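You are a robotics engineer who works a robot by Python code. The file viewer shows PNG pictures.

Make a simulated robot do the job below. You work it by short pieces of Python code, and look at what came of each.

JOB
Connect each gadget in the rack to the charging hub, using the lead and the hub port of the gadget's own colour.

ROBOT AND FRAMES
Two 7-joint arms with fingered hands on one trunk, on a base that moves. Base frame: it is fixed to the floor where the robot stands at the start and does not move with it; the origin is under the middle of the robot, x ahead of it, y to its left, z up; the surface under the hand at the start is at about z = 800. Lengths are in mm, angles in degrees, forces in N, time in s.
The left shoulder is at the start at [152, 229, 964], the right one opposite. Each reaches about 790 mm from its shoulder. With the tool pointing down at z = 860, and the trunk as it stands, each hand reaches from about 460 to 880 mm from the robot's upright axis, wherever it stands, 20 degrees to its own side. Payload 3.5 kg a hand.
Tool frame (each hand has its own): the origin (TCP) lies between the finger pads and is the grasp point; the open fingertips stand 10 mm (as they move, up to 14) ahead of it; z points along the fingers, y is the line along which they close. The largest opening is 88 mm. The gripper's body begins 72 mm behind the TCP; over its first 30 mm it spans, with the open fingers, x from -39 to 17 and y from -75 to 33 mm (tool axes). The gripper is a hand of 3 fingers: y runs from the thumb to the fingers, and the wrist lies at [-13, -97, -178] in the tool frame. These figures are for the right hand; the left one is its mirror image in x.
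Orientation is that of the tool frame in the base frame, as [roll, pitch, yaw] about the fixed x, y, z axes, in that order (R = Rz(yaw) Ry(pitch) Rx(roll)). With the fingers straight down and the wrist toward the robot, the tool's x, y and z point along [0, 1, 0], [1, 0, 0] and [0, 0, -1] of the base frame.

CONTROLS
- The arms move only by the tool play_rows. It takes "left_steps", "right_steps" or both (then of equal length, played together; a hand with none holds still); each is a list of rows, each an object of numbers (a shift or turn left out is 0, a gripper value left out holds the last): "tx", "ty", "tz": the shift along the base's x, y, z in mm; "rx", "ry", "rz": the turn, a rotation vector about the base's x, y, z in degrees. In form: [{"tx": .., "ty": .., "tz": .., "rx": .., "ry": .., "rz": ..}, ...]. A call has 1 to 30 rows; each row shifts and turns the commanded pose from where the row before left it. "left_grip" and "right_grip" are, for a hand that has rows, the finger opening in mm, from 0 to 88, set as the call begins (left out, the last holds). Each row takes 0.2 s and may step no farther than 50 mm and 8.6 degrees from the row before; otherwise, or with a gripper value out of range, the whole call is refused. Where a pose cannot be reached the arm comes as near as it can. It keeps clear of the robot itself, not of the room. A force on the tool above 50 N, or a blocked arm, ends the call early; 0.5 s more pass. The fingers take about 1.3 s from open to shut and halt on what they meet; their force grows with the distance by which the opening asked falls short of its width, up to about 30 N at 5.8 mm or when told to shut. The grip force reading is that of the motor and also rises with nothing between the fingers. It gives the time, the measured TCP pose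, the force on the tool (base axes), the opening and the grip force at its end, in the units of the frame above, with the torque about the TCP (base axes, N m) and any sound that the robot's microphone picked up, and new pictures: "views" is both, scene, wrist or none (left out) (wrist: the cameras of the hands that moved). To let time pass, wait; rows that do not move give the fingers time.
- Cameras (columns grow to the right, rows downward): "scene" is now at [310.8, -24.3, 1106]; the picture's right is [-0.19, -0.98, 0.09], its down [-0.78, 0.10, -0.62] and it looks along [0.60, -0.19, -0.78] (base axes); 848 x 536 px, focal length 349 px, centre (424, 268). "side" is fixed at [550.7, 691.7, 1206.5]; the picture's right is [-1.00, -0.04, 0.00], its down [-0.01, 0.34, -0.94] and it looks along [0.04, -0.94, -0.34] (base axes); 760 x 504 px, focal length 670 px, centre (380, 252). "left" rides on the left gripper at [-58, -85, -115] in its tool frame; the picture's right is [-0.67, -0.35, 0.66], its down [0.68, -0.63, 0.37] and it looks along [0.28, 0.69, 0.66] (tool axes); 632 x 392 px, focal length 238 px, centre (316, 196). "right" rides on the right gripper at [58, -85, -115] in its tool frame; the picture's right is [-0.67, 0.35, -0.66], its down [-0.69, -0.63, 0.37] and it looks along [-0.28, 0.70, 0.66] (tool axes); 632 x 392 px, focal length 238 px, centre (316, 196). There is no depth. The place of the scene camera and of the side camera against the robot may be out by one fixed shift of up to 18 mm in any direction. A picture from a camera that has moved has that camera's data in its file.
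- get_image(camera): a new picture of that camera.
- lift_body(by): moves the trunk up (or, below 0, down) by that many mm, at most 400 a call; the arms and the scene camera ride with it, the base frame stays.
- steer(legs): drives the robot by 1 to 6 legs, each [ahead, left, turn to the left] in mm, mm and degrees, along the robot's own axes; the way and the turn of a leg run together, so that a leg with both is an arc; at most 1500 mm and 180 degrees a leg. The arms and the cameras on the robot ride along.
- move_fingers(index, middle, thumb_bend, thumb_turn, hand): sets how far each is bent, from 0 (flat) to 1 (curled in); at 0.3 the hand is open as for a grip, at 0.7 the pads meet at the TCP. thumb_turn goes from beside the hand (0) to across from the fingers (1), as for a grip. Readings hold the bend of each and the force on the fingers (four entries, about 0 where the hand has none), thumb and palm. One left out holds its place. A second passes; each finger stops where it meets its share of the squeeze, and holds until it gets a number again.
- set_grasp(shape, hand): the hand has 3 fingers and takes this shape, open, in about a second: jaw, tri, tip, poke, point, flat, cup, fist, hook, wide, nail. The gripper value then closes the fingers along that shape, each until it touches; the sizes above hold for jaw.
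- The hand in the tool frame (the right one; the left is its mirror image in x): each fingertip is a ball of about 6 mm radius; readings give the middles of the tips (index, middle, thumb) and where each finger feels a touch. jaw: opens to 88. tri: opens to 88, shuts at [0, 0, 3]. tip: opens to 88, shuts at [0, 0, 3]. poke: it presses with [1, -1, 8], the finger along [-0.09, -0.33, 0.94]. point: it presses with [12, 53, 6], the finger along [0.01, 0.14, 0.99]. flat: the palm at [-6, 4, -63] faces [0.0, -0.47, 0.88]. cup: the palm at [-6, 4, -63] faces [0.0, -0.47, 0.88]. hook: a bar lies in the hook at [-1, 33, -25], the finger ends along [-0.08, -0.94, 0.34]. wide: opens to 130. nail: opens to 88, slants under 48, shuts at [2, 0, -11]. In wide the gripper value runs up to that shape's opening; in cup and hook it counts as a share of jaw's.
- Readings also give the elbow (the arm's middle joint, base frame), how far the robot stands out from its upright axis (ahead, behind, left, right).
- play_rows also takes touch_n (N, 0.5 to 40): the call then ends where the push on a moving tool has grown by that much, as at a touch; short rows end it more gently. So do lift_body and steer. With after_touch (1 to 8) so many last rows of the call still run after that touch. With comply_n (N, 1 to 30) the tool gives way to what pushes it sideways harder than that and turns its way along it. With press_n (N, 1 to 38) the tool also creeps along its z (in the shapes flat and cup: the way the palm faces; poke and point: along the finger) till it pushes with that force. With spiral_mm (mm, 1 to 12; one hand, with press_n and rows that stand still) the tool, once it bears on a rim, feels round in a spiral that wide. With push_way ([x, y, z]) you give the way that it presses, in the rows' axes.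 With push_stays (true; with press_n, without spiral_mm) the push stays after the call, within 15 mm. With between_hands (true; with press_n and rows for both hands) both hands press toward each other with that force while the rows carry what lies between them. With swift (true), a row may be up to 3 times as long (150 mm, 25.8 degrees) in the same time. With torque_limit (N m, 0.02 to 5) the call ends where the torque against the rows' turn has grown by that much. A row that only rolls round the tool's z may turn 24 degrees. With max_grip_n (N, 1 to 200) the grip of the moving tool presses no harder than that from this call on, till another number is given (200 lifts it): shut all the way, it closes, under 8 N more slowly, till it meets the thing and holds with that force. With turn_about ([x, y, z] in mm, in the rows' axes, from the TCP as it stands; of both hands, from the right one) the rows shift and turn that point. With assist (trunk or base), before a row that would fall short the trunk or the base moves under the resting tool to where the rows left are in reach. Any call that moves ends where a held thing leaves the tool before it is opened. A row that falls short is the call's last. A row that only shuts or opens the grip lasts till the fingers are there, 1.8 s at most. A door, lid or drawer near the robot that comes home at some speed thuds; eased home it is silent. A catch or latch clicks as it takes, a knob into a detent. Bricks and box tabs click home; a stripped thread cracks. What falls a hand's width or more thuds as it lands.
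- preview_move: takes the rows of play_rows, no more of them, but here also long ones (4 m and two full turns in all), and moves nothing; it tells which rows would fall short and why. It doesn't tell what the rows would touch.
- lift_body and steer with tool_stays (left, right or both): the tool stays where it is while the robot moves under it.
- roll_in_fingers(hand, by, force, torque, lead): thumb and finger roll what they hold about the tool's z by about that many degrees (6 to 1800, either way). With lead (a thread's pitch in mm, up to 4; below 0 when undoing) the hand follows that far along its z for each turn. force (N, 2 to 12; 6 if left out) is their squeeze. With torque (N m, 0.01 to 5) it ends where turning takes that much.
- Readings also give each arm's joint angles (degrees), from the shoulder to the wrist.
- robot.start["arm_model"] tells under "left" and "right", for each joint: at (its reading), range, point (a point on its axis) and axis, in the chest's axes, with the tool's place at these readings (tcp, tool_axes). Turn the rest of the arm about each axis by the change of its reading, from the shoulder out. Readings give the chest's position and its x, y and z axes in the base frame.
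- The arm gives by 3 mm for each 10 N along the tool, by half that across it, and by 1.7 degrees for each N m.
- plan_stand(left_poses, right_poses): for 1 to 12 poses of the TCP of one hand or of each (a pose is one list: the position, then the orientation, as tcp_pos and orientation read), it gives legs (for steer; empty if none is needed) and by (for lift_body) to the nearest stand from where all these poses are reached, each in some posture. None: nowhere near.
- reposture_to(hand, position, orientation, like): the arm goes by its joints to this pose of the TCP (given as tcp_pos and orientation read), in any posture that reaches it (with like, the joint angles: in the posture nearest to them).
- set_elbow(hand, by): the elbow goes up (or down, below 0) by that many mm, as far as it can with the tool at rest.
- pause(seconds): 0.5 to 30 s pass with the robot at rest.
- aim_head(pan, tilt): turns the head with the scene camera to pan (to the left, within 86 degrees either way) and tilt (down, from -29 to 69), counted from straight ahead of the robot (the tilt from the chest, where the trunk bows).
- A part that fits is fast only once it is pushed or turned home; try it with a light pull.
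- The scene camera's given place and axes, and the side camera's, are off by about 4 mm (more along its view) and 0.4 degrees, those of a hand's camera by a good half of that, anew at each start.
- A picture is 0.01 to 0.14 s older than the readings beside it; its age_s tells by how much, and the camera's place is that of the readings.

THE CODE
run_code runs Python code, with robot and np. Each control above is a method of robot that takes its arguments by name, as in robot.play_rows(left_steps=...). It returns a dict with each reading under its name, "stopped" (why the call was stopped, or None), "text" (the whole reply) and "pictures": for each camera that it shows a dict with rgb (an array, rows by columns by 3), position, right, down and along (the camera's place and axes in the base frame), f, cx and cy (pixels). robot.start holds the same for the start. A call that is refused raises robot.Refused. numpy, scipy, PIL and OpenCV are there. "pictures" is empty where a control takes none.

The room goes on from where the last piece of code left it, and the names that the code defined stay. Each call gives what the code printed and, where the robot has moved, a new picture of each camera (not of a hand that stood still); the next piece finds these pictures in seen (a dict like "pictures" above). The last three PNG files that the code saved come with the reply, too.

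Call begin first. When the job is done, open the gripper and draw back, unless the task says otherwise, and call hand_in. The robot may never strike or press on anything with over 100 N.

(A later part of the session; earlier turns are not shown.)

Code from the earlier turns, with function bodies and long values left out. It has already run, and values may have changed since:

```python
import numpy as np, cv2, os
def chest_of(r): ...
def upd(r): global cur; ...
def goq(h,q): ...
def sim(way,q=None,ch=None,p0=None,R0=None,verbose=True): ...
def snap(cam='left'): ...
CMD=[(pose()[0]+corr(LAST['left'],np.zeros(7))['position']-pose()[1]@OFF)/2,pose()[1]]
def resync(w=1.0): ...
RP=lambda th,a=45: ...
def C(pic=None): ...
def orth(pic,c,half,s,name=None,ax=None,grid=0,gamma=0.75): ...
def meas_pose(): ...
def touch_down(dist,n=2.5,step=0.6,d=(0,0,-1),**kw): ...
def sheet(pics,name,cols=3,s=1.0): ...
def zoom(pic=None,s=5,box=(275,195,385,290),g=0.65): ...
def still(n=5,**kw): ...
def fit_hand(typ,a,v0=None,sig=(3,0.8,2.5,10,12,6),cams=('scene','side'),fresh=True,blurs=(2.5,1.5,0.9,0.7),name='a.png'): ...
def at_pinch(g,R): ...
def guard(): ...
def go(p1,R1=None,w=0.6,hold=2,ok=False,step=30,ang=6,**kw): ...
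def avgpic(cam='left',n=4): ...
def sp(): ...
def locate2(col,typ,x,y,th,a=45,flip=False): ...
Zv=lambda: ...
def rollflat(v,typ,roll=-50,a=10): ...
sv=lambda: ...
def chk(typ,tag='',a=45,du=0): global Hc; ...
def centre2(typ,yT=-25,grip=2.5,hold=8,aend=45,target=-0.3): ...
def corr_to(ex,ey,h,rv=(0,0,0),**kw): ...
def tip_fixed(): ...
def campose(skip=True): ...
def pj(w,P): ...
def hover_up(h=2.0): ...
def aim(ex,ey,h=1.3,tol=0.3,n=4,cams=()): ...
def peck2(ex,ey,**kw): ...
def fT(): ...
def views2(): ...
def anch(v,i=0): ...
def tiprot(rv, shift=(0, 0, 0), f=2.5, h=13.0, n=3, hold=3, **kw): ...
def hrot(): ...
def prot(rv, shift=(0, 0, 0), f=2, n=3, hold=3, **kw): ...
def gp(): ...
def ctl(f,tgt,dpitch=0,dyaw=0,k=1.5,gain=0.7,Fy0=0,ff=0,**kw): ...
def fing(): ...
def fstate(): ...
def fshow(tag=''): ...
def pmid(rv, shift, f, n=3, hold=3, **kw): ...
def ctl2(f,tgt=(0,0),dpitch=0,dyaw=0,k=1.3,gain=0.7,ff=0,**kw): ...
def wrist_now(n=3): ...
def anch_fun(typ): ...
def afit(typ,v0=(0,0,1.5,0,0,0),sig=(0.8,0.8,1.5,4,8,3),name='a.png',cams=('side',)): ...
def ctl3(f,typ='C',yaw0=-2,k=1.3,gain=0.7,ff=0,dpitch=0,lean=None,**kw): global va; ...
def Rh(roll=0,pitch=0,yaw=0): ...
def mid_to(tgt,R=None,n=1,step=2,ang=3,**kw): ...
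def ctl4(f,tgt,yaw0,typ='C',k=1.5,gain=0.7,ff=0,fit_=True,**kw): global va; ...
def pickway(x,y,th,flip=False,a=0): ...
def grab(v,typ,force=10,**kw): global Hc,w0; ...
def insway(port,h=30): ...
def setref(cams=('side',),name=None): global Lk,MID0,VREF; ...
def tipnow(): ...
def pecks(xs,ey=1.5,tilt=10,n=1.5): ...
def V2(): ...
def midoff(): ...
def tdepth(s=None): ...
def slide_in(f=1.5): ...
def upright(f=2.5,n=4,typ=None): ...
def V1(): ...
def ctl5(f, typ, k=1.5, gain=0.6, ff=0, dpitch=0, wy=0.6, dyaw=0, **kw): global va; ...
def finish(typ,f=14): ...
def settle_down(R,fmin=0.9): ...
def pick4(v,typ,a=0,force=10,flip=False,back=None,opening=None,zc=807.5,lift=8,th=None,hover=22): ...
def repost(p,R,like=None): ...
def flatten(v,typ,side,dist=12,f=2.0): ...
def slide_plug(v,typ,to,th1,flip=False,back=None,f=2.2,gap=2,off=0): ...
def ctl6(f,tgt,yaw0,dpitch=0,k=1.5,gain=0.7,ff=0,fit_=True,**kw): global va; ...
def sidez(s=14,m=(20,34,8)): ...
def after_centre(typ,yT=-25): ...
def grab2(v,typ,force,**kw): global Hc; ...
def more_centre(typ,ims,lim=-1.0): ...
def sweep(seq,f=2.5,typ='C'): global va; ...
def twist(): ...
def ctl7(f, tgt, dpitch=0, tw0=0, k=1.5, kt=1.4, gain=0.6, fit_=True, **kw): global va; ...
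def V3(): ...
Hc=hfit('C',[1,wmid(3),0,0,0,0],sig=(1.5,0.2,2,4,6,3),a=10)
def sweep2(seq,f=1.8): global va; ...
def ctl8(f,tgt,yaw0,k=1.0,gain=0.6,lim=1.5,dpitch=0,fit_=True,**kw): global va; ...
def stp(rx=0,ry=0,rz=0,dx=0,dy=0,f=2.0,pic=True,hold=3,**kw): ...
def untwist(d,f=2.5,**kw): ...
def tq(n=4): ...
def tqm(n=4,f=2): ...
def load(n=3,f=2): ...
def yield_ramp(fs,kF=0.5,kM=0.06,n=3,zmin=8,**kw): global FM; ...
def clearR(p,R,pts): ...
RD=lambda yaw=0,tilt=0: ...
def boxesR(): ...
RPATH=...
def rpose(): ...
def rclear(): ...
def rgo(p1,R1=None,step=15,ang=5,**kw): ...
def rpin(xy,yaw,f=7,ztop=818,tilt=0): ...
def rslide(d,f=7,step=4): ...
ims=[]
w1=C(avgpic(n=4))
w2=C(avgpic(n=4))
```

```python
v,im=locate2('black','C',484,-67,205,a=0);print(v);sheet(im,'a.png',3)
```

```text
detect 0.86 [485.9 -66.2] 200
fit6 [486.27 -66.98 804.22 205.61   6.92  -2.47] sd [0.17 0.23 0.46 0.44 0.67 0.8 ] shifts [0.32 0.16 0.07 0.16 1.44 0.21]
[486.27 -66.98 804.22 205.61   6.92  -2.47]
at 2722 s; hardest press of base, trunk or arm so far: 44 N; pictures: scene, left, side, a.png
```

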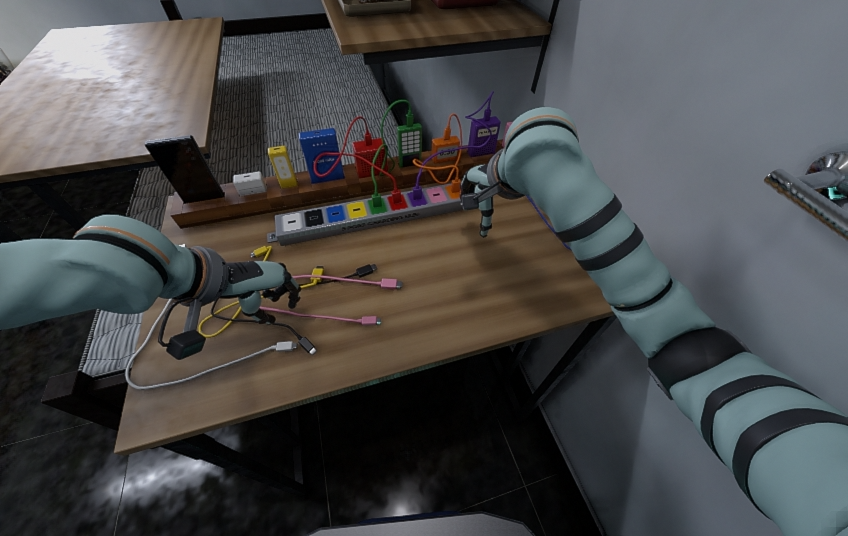

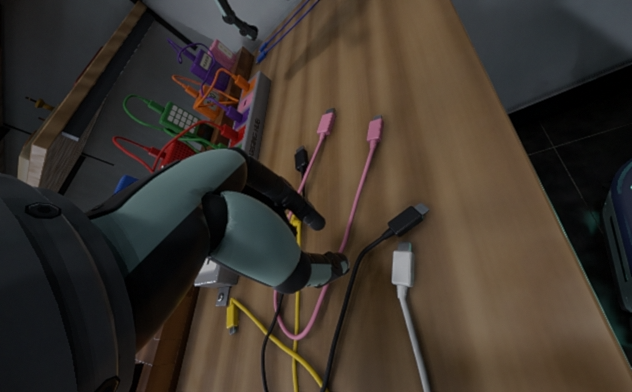

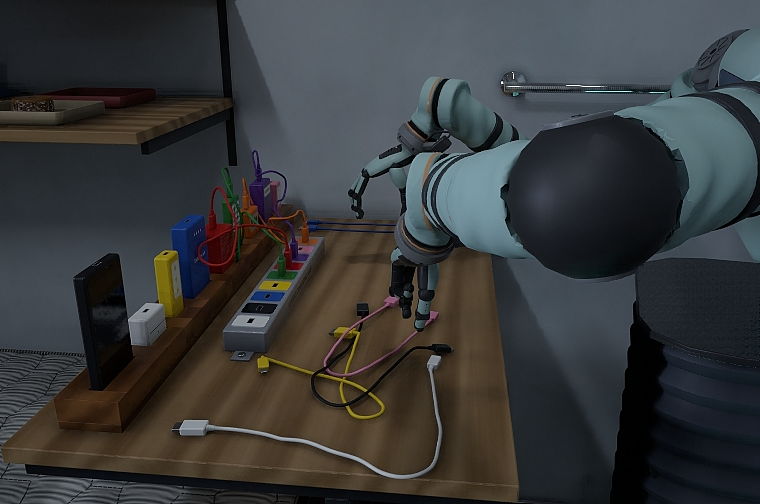

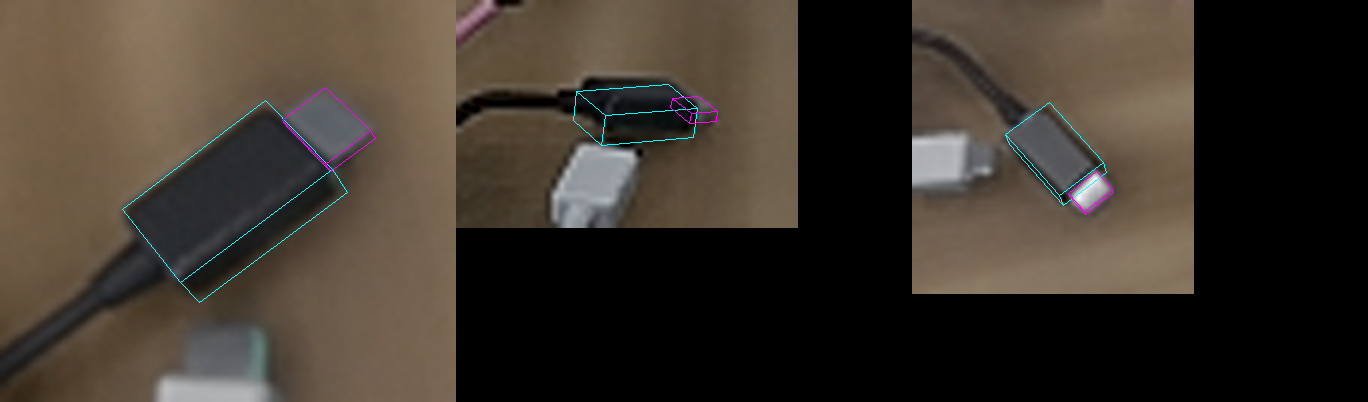

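```python
rgo([650,-480,905],RD(-15))
ims=grab2(v,'C',7,opening=19)
if Hc['v'][2]>-5.5:
    go(*at_pinch([530,-75,835],RP(215,0)),step=7);chk('C','',0)
    go(*at_pinch([545,-150,845],RP(240,0)),step=8);chk('C','',0)
    go(*at_pinch([535,-240,840],RP(255,0)),step=8);chk('C','',0)
sheet(ims[-1:]+[zoom(snap('side'),3,(240,200,480,440),0.6),zoom(snap('left'),2,(240,130,632,392),0.6)],'a.png',2)
```

```text
right [648.8, -477.9, 904.2] elbow [294.4, -442.8, 960.0] (56.1, 'rail', 'fore')
down: pinch z 808.0 [0.4, 0.11, 2.04] [2.5, 0.0, 0.0, 0.1, 0.0, 0.0]
shut t 2735.7 ff 7.2 6.5 gf 7.2 w 8.6 tips [-1.6, 8.0, 3.1] [-0.1, -13.7, 2.3] bend [0.67, 1.0, 0.64, 1.0]
lifted t 2736.6 ff 6.5 6.4 gf 7.2 w 8.5 tips [-1.6, 8.0, 3.1] [-0.6, -11.9, 3.0] bend [0.67, 1.0, 0.64, 1.0]
hand [ 1.7 -1.2 -0.8 -2.6 11.7  0.1] [[-1.6, 8.0, 3.1], [6.9, -3.1, -48.1], [-0.6, -11.9, 3.0]]
wait t 2738.1 ff 6.2 gf 7.2 w 9.0 hand [ 2.3 -1.3 -0.2 -1.1 11.3  1. ] tips [-0.9, 8.8, 3.1] [-1.8, -11.9, 2.2]
wait t 2739.0 ff 6.2 gf 7.2 w 9.0 hand [ 2.4 -1.4  0.1 -4.  11.5  1.9] tips [-0.9, 8.8, 3.1] [-1.8, -11.9, 2.2]
 t 2740.7 ff 6.2 gf 6.7 w 9.0 hand [  2.3  -1.3   0.2 -13.1  12.6   4.3] tips [-0.9, 8.8, 3.1] [-1.8, -11.9, 2.2]
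 t 2743.7 ff 6.4 gf 7.4 w 9.0 hand [  2.1  -1.2   0.1 -13.   12.    2. ] tips [-0.9, 8.8, 3.1] [-0.4, -12.1, 2.3]
 t 2747.9 ff 5.2 gf 7.3 w 9.1 hand [  0.5  -1.1  -1.2 -14.5  15.4  -1.5] tips [-0.9, 8.4, 3.5] [-0.4, -10.4, 0.7]
at 2748 s; hardest press of base, trunk or arm so far: 44 N; pictures: scene, right, left, side, a.png
```

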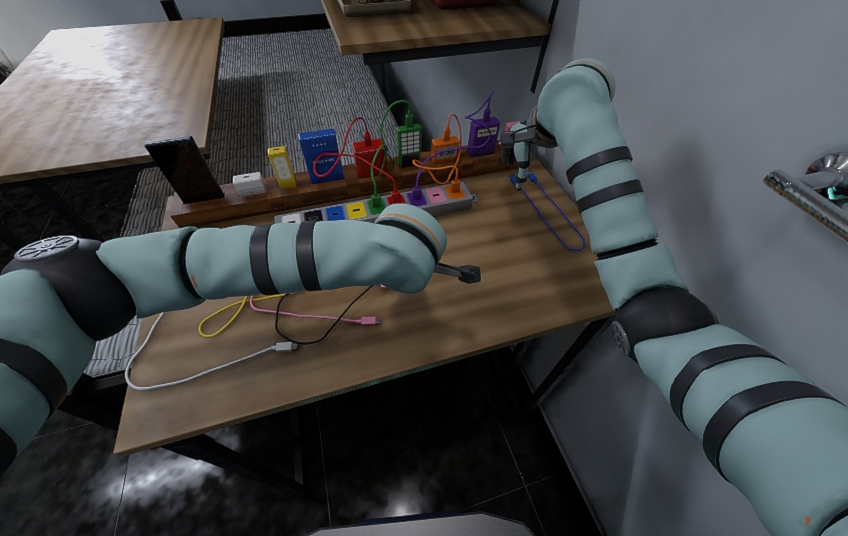

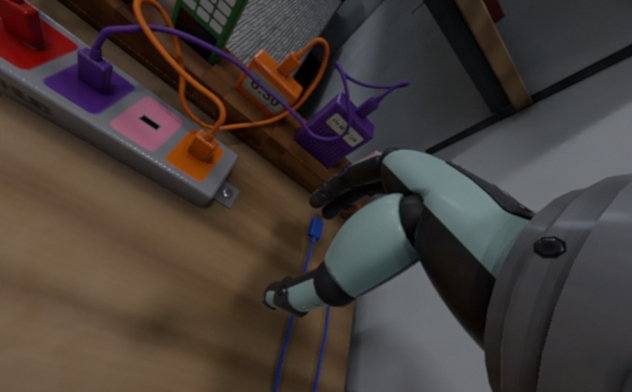

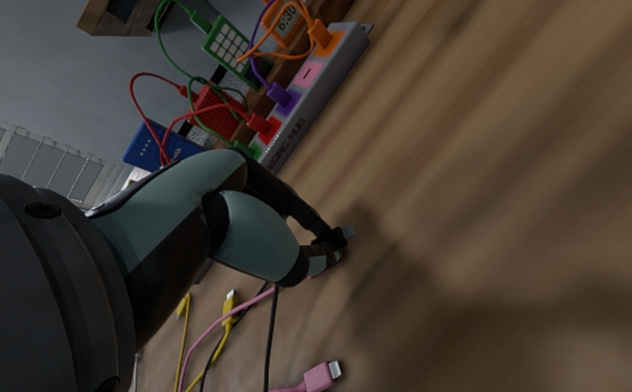

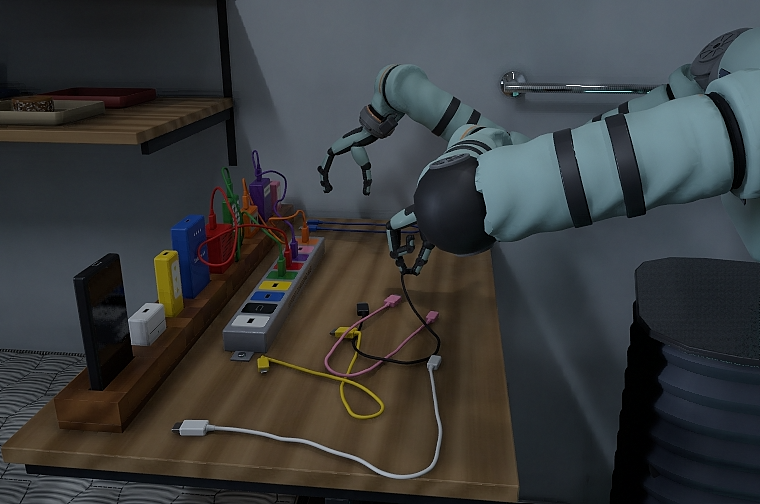

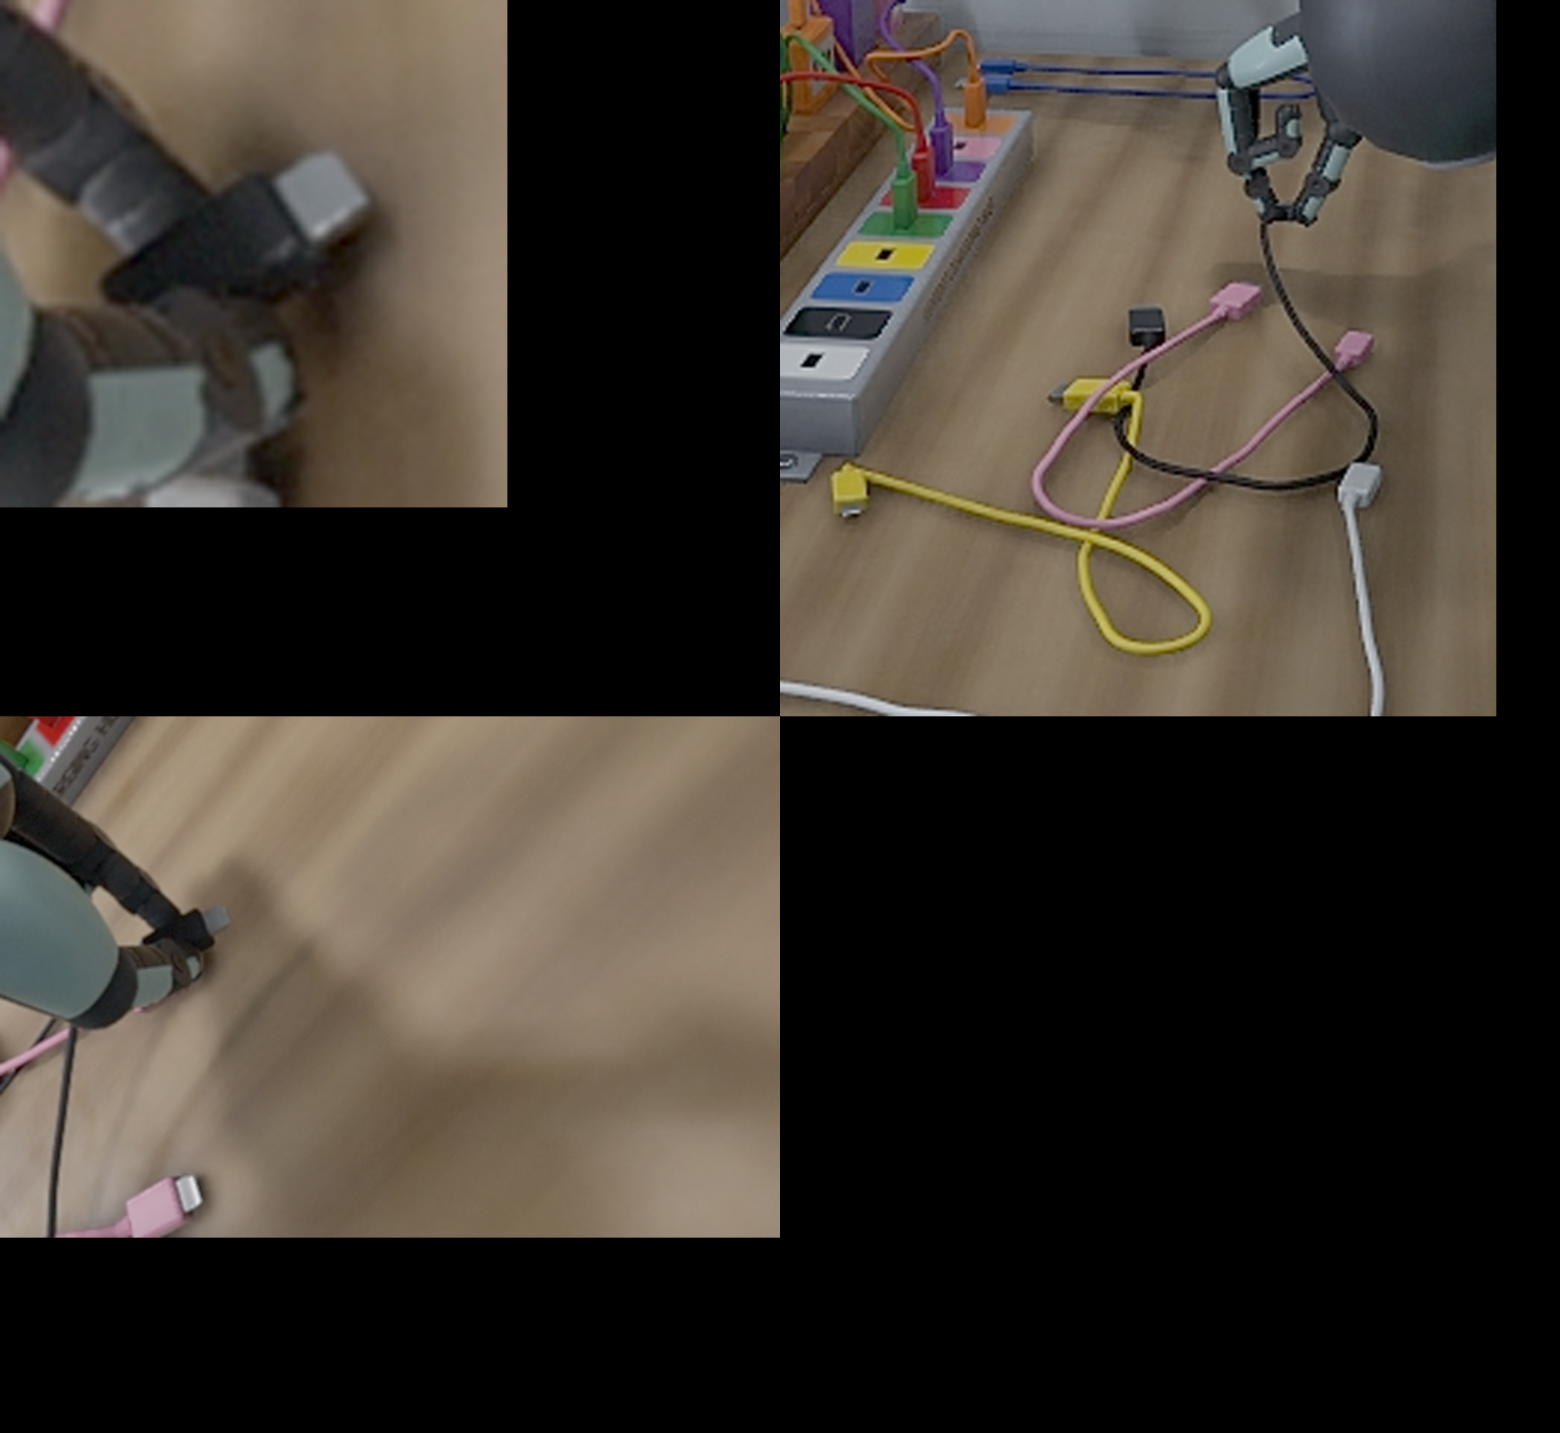

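```python
go(*at_pinch([545,-315,832],RP(262,0)),step=8);chk('C','',0)
go(*at_pinch([545,-320,814],RP(262,0)),step=5)
touch_down(10,n=1.5,step=0.8);print(meas_pose()[0])
still(5,left_grip=20,max_grip_n=200);go(CMD[0]+[0,0,12],step=4);go(CMD[0]+[0,0,45],step=12)
go(*at_pinch([640,-130,885],RP(200,0)))
w1=C(avgpic(n=4))
sheet([orth(w1,[580,-160,804],(110,190),4,None,grid=50,gamma=0.6)],'a.png',1)
```

```text
t 2754.9 ff 6.0 gf 7.0 w 8.7 hand [ -1.3  -1.1  -2.  -13.9  15.8   0.3] tips [-0.9, 8.4, 3.5] [0.1, -9.5, 2.5]
[ 546.56 -320.38  810.3 ]
at 2768 s; hardest press of base, trunk or arm so far: 44 N; pictures: scene, left, side, a.png
```

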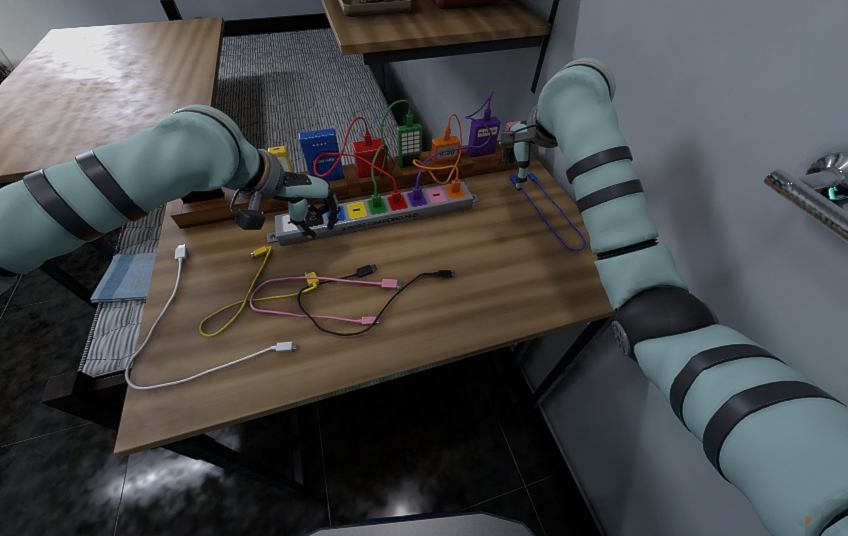

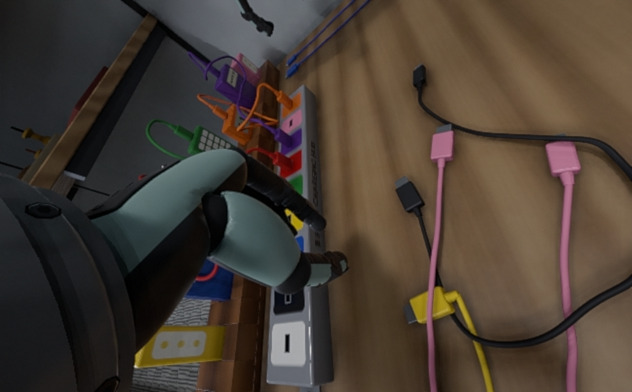

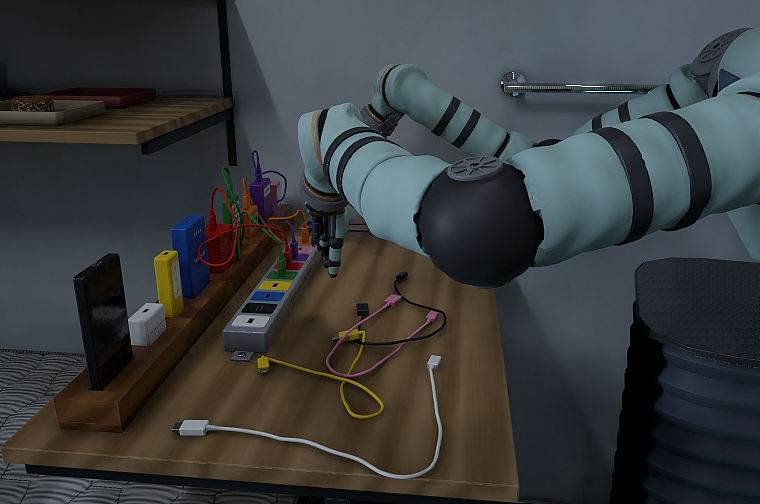

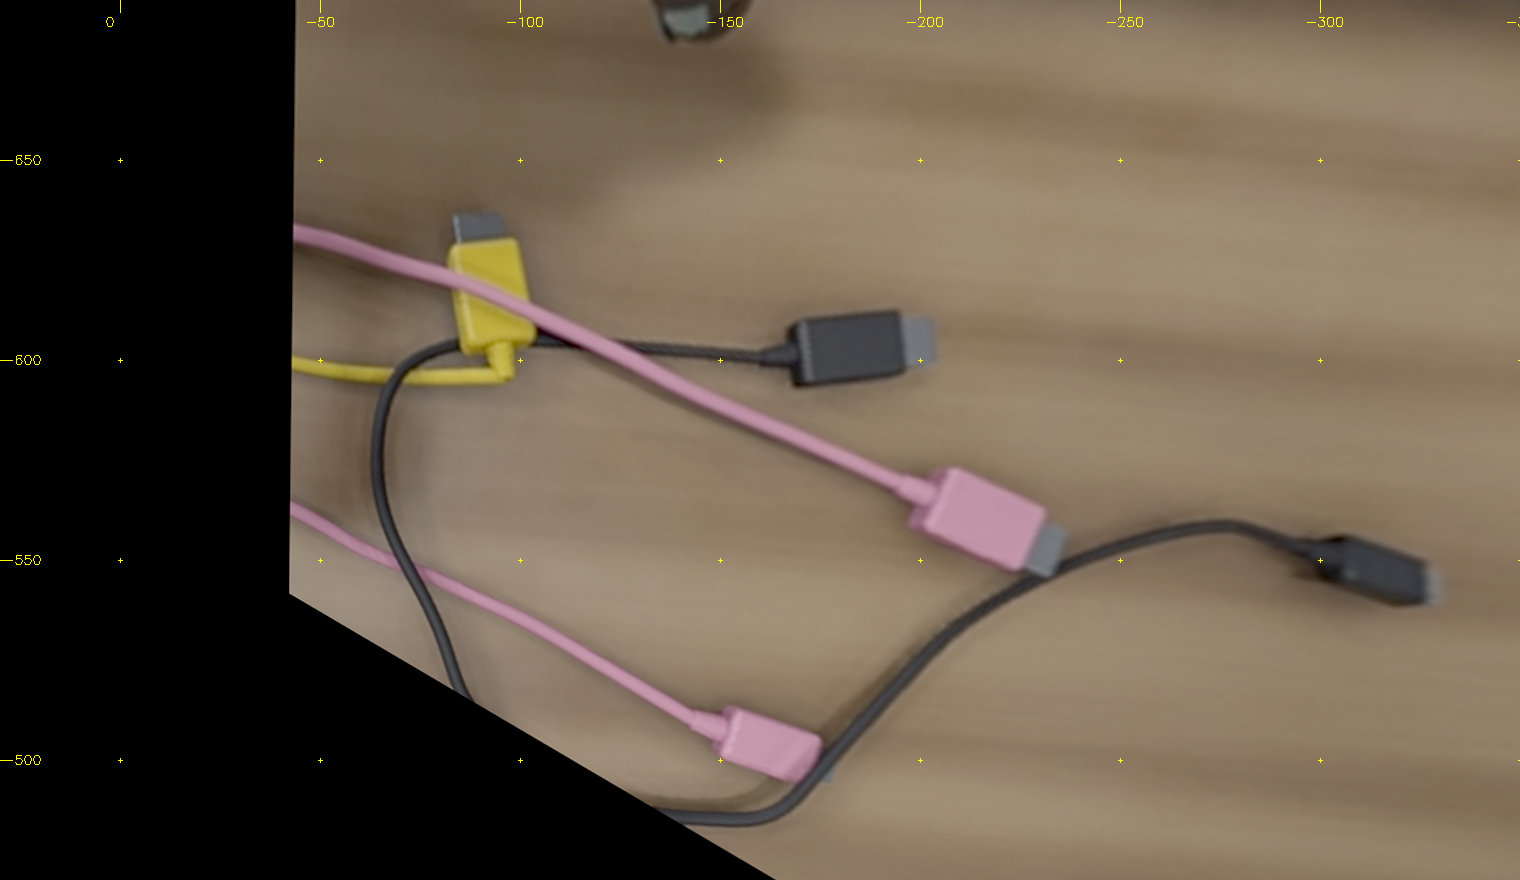

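```python
rgo([560,-380,930],RD(0),right_grip=20);upd(robot.set_grasp(shape='tip',hand='right'))
rgo([500,-300,930],RD(0),right_grip=20)
print(np.round(cur['right_joint angles']))
ch=chest_of(cur)
for q in RPATH[-2::-1]:
    r=goq('right',q);print(r['stopped'],r['right_tcp_pos'],np.round(r['right_joint angles']),r['right_elbow'],rclear())
    if r['stopped'] or np.abs(np.array(r['right_joint angles'])-q).max()>30: break
resync()
```

```text
right [559.9, -382.0, 931.2] elbow [262.9, -404.7, 907.1] (101.3, 'rail', 'fore')
right [499.9, -298.8, 930.2] elbow [242.5, -410.5, 890.7] (115.9, 'rail', 'upper')
[  45.   14.  -16.  122.   77. -146.   82.]
None [480.9, -271.5, 912.3] [ 30.  43. -33. 135.  34. -68.  70.] [126.0, -528.8, 906.6] (21.9, 'wall', 'upper')
None [435.2, -292.4, 915.1] [  5.  38. -22. 141.  15. -41.  57.] [8.5, -488.7, 865.6] (54.5, 'wall', 'upper')
None [375.8, -337.4, 862.5] [-18.  22. -10. 142.  29. -32.  20.] [-99.8, -386.2, 854.5] (57.5, 'table', 'tcp')
None [258.5, -391.6, 730.6] [-36.  21.  -5. 137.  28. -39.  15.] [-173.2, -348.4, 907.2] (20.3, 'desk', 'upper')
None [102.1, -423.5, 538.4] [-38.  17.  -3. 105.  28. -34.  16.] [-177.6, -328.5, 910.8] (14.3, 'desk', 'upper')
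None [-11.3, -417.0, 403.9] [-26.  15.  -3.  66.  28. -27.  16.] [-121.1, -340.9, 866.4] (69.6, 'desk', 'upper')
None [-5.9, -358.8, 342.0] [ -4.   9.  -4.  30.  28. -28.  17.] [-8.2, -348.7, 819.2] (137.8, 'rail', 'upper')
at 2785 s; hardest press of base, trunk or arm so far: 44 N; pictures: scene, right, side
```

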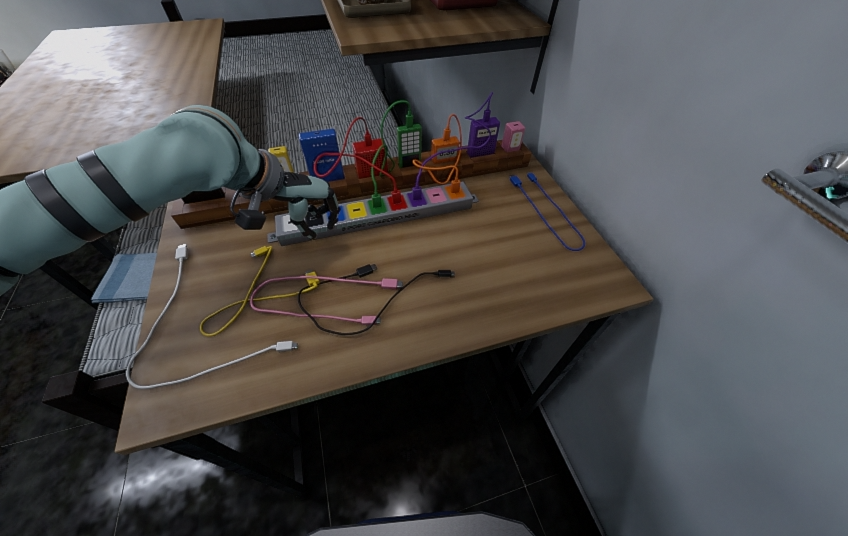

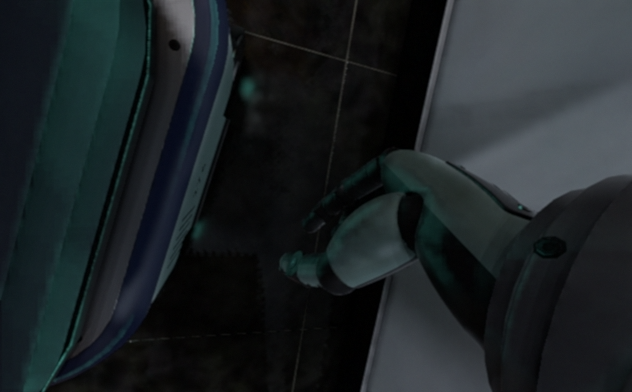

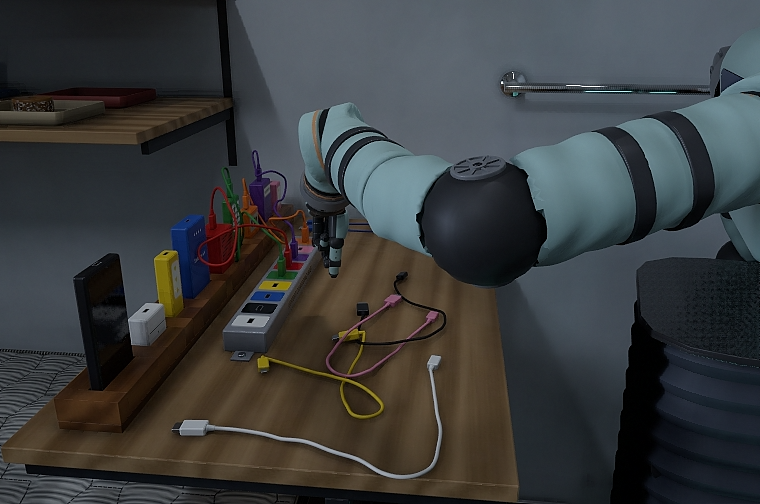

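```python
col,typ,port='pink','A','hpink'
v,im=locate2(col,typ,555,-227,247,a=0);print(v);sheet(im,'a.png',3)
```

```text
detect 0.94 [ 555.7 -223.9] 247
fit6 [ 554.95 -223.03  805.21  243.61   -2.37    1.6 ] sd [0.19 0.06 0.35 0.25 0.44 0.47] shifts [-0.4  -0.18  0.47 -0.72  1.25 -0.78]
[ 554.95 -223.03  805.21  243.61   -2.37    1.6 ]
at 2788 s; hardest press of base, trunk or arm so far: 44 N; pictures: scene, left, side, a.png
```

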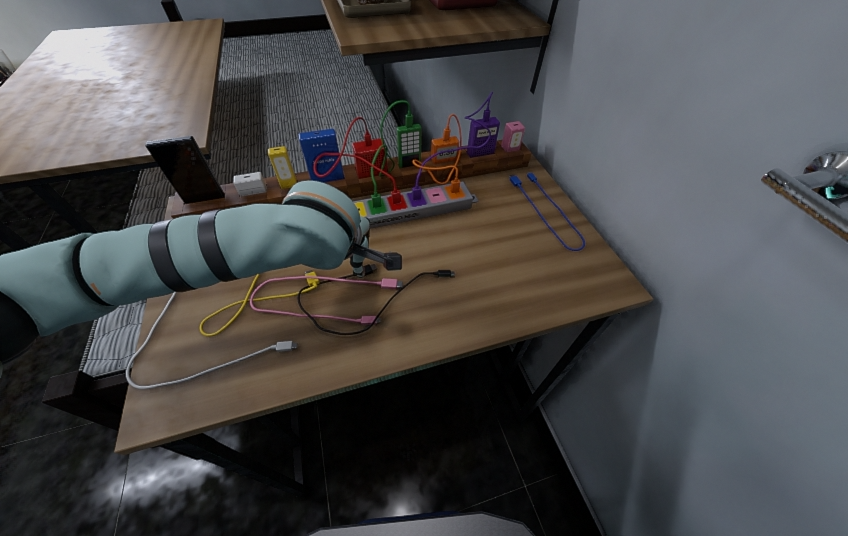

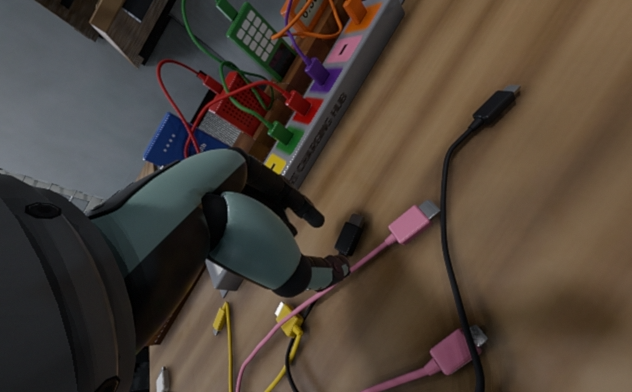

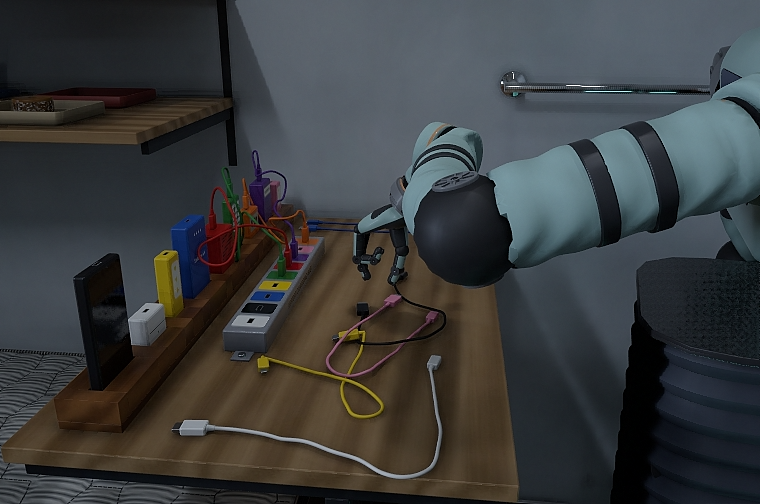

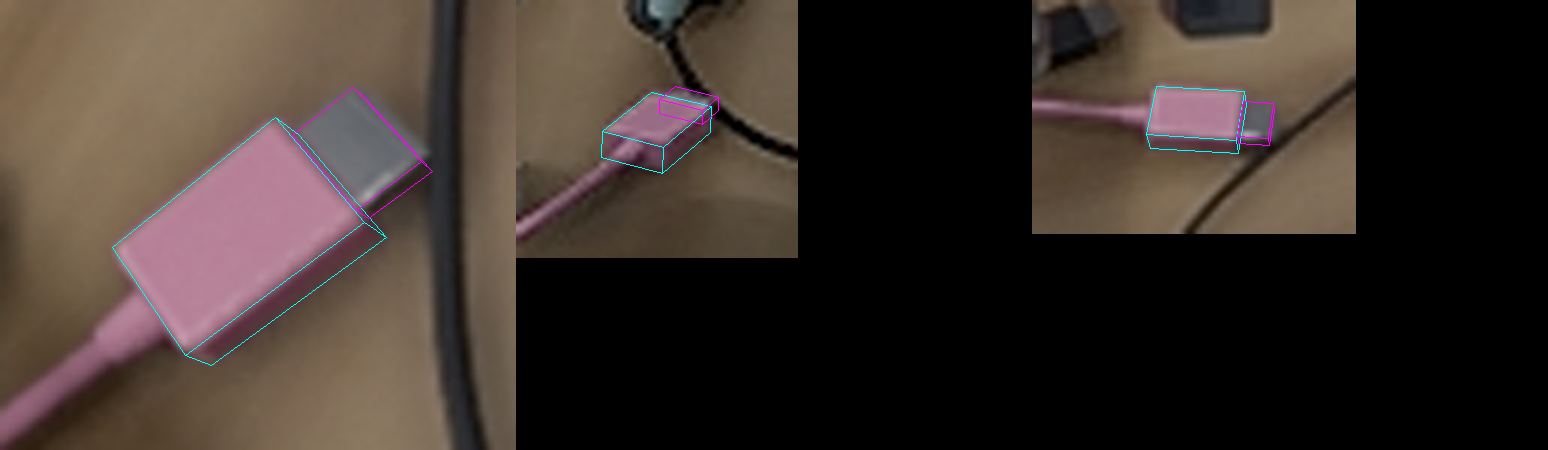

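```python
grab(v,'A',force=10,opening=23)
go(*at_pinch([610,-170,850],RP(235,0)),step=10);chk('A','',0)
ims=centre2('A',yT=-90);more_centre('A',ims)
sheet(ims,'a.png',4)
```

```text
down: pinch z 808.5 [-0.42, 0.29, 3.44] [4.4, 0.0, 0.0, 0.0, 0.0, 0.0]
shut t 2800.5 ff 15.2 10.3 gf 9.6 w 8.3 tips [-1.0, 11.5, 4.6] [-0.2, -12.9, 1.6] bend [0.63, 1.0, 0.64, 1.0]
lifted t 2801.6 ff 9.9 9.9 gf 9.9 w 7.8 tips [-1.0, 11.5, 4.6] [-1.9, -12.5, 3.5] bend [0.63, 1.0, 0.64, 1.0]
hand [ 1.5 -0.1 -3.  -3.4 -1.6  0.1] [[-1.0, 11.5, 4.6], [6.5, -1.8, -49.4], [-1.9, -12.5, 3.5]]
 t 2804.3 ff 10.2 gf 9.9 w 8.4 hand [ 1.6 -0.1 -3.1 -5.8 -1.   1. ] tips [-1.0, 11.5, 4.6] [-0.9, -12.6, 1.7]
over t 2807.7 ff 9.8 gf 10.1 w 8.2 hand [ 2.  -0.1 -3.7 -6.6 -5.4 -1.4] tips [-1.0, 11.5, 4.6] [-1.3, -12.8, 2.7]
contact at -0.3
loose t 2812.0 ff 3.4 gf 2.5 w 8.5 hand [ 2.1 -0.2 -3.3 -3.7 -3.4  1.3] tips [-1.0, 11.5, 4.6] [-1.4, -14.0, 3.0]
a 11 F 2.7 t 2813.3 ff 3.6 gf 2.6 w 8.7 hand [ 0.5 -0.4 -2.6 -2.7 -0.6  0.9] tips [-1.0, 11.5, 4.6] [-1.4, -14.0, 3.0]
a 22 F 3.0 t 2814.6 ff 3.4 gf 2.6 w 8.7 hand [ 1.  -0.6 -0.8 -5.2  2.9  2.6] tips [-1.0, 11.5, 4.6] [-1.4, -14.0, 3.0]
a 33 F 2.6 t 2815.9 ff 3.8 gf 2.7 w 8.6 hand [ 1.3 -0.9  0.6 -5.7  2.7  1.8] tips [-1.0, 11.5, 4.6] [-1.4, -14.0, 3.0]
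a 45 F 3.4 t 2817.2 ff 4.1 gf 2.8 w 8.6 hand [ 1.2 -1.   2.2 -5.4  0.6  0. ] tips [-1.0, 11.5, 4.6] [-1.4, -14.0, 3.0]
at 2817 s; hardest press of base, trunk or arm so far: 44 N; pictures: scene, left, side, a.png
```

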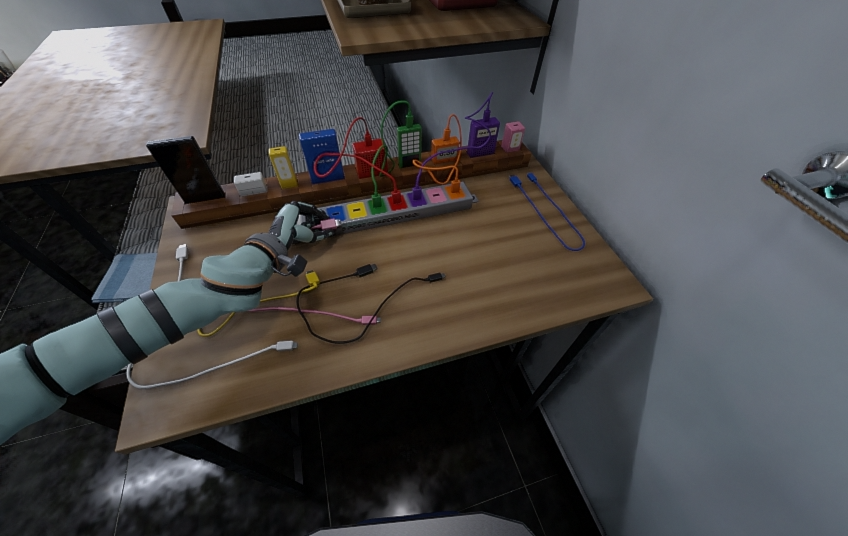

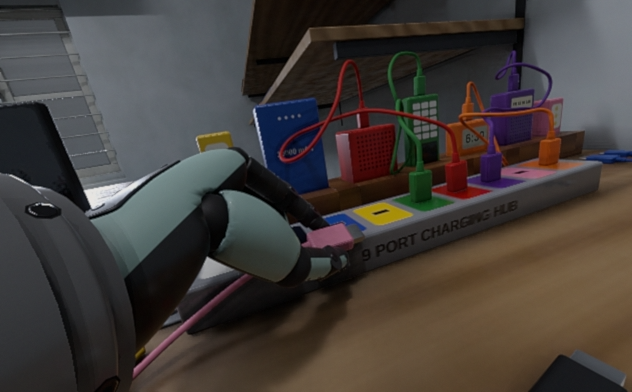

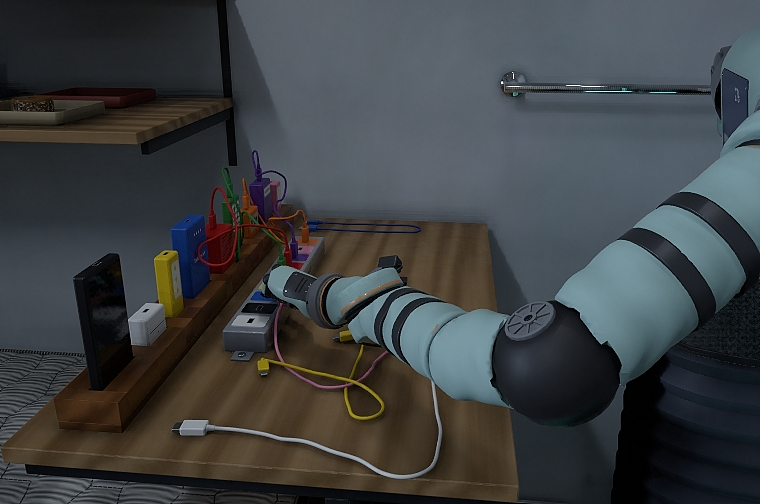

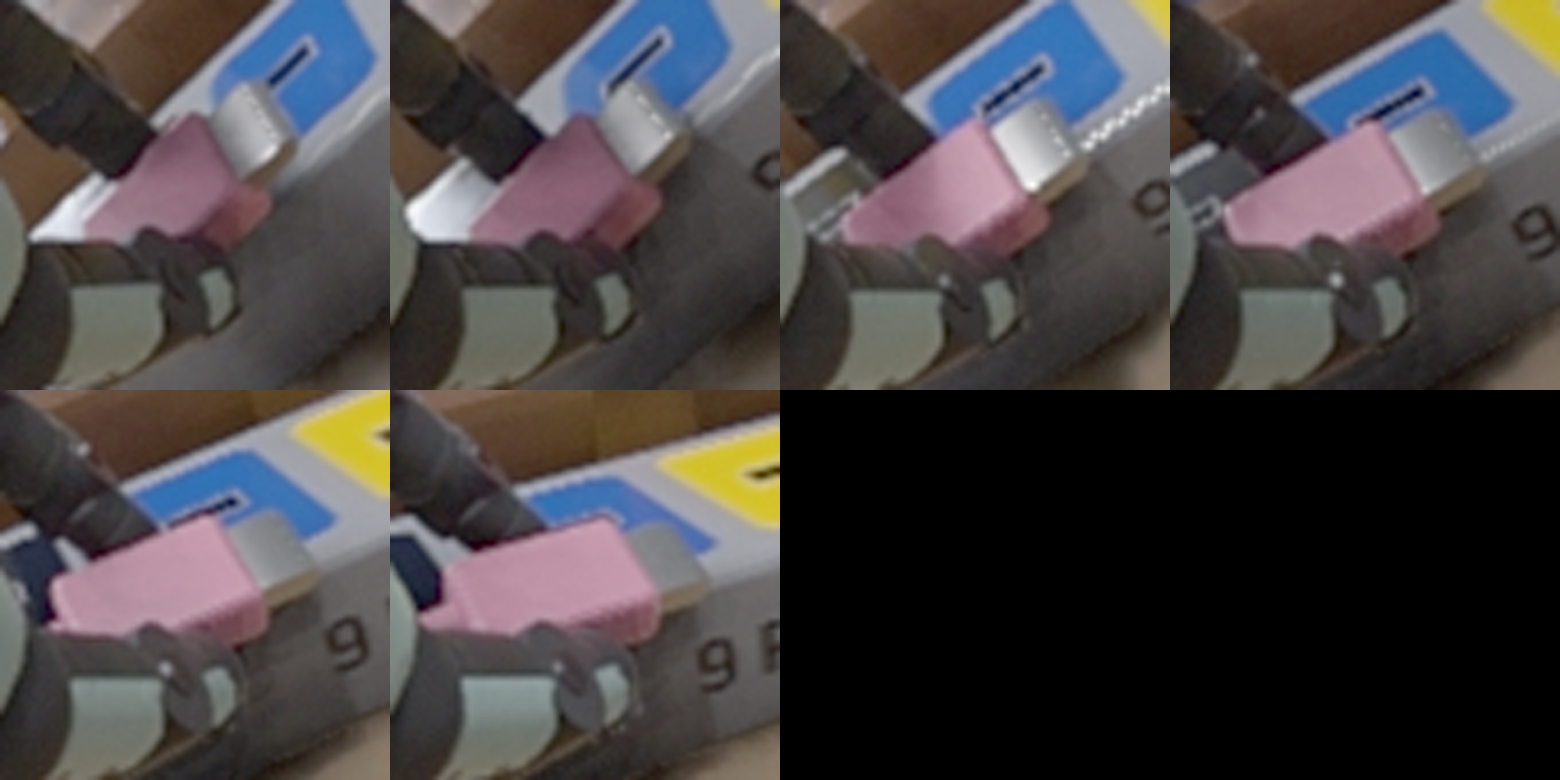

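```python
print(cur['left_elbow'],guard())
after_centre('A',-90)
print(cur['left_elbow'])
H=fit_hand('A',45,v0=Hc['v'],sig=(1.5,0.3,2,3,6,3),cams=('side','scene'),name='a.png')
```

```text
[431.9, 245.3, 959.3] (5.9, 'hub', 'h10')
up t 2820.0 ff 7.9 gf 8.1 w 9.6 hand [ 1.3 -1.   2.4 -5.  -2.2 -0.1] tips [-1.0, 11.5, 4.6] [-1.8, -13.3, 2.2]
elbow 967.0 -> 1054.5 
high t 2823.2 ff 7.7 gf 7.8 w 10.0 hand [ 1.  -1.   1.9 -4.7 -7.4  0.9] tips [-0.1, 10.5, 3.9] [-0.8, -13.3, 2.2]
[494.3, 219.0, 1154.5]
in hand d,w,u,roll,pitch,yaw [ 0.95 -0.96  1.88 -5.18 -6.43  1.06] sd [0.15 0.21 0.28 0.56 0.66 0.59] shift [-0.04  0.09 -0.14] tip [-18.68  -0.46  15.67]
at 2823 s; hardest press of base, trunk or arm so far: 44 N; pictures: scene, left, side, a.png
```

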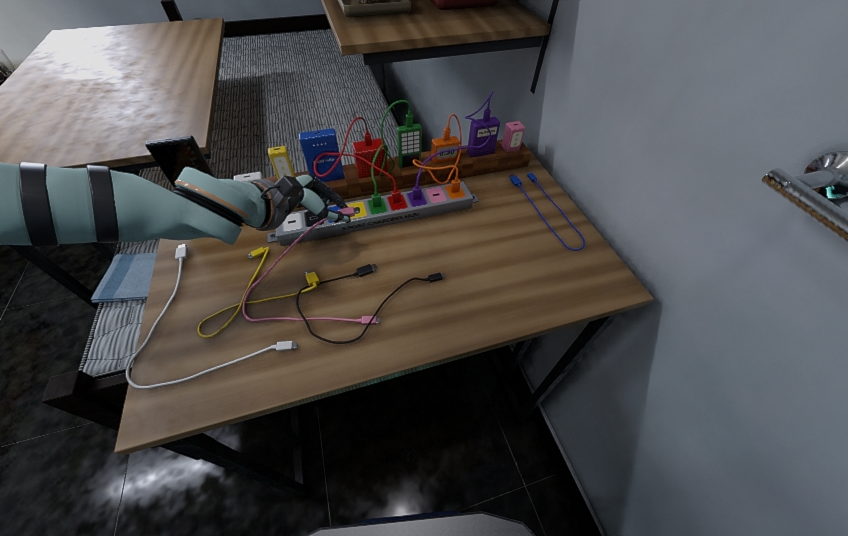

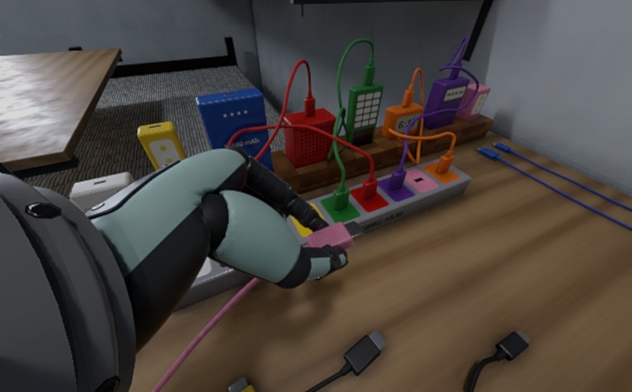

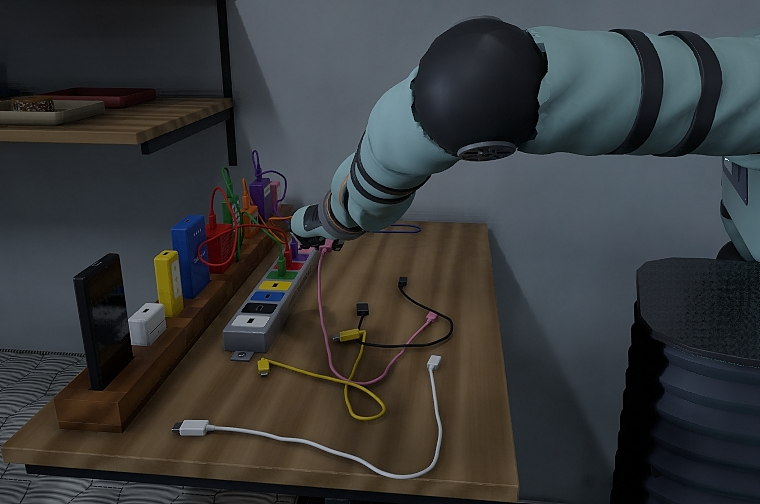

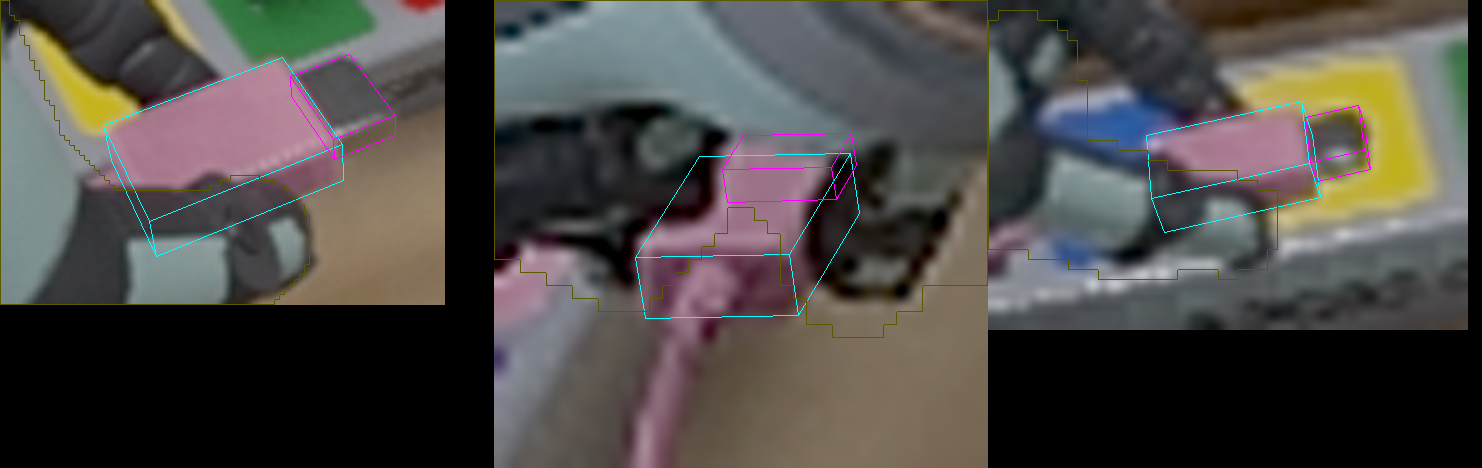

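```python
way=[at_pinch([640,-20,1000],RP(255,35)),at_pinch([620,90,1090],RP(250,30)),at_pinch([610,130,1160],RP(250,30))]
sim(way);ims=[]
for p,R in way:
    go(p,R,step=12);chk('A');ims.append(zoom(snap('side'),3,(260,230,500,450),0.6))
sheet(ims,'a.png',2)
```

```text
[ 640.45  -18.34 1002.46] q [ 132.   82. -136.  112.  107.  -12.   60.] err 0.3 elb [ 406.  303. 1277.] (84.8, 'hub', 'h12')
   [ 620.51   91.41 1092.6 ] q [ 138.  105. -122.  109.  136.  -51.   38.] err 0.3 elb [ 328.  383. 1241.] (84.8, 'hub', 'h12')
   [ 610.51  131.41 1162.6 ] q [ 145.  109. -117.  102.  144.  -70.   42.] err 0.3 elb [ 311.  393. 1235.] (84.8, 'hub', 'h12')
 t 2829.1 ff 8.5 gf 7.7 w 10.1 hand [  0.8  -1.1   2.3  -3.9 -11.7   1.1] tips [-0.1, 10.5, 3.9] [-0.9, -13.1, 2.3]
 t 2832.7 ff 7.7 gf 8.2 w 10.0 hand [  0.8  -1.2   2.1  -2.5 -10.8   4.3] tips [-0.1, 10.5, 3.9] [0.0, -12.9, 2.0]
 t 2835.6 ff 8.5 gf 8.0 w 10.3 hand [ -0.   -1.3   2.7  -4.5 -19.9   1.8] tips [-0.1, 10.5, 3.9] [-1.3, -13.5, 1.6]
at 2836 s; hardest press of base, trunk or arm so far: 44 N; pictures: scene, left, side, a.png
```

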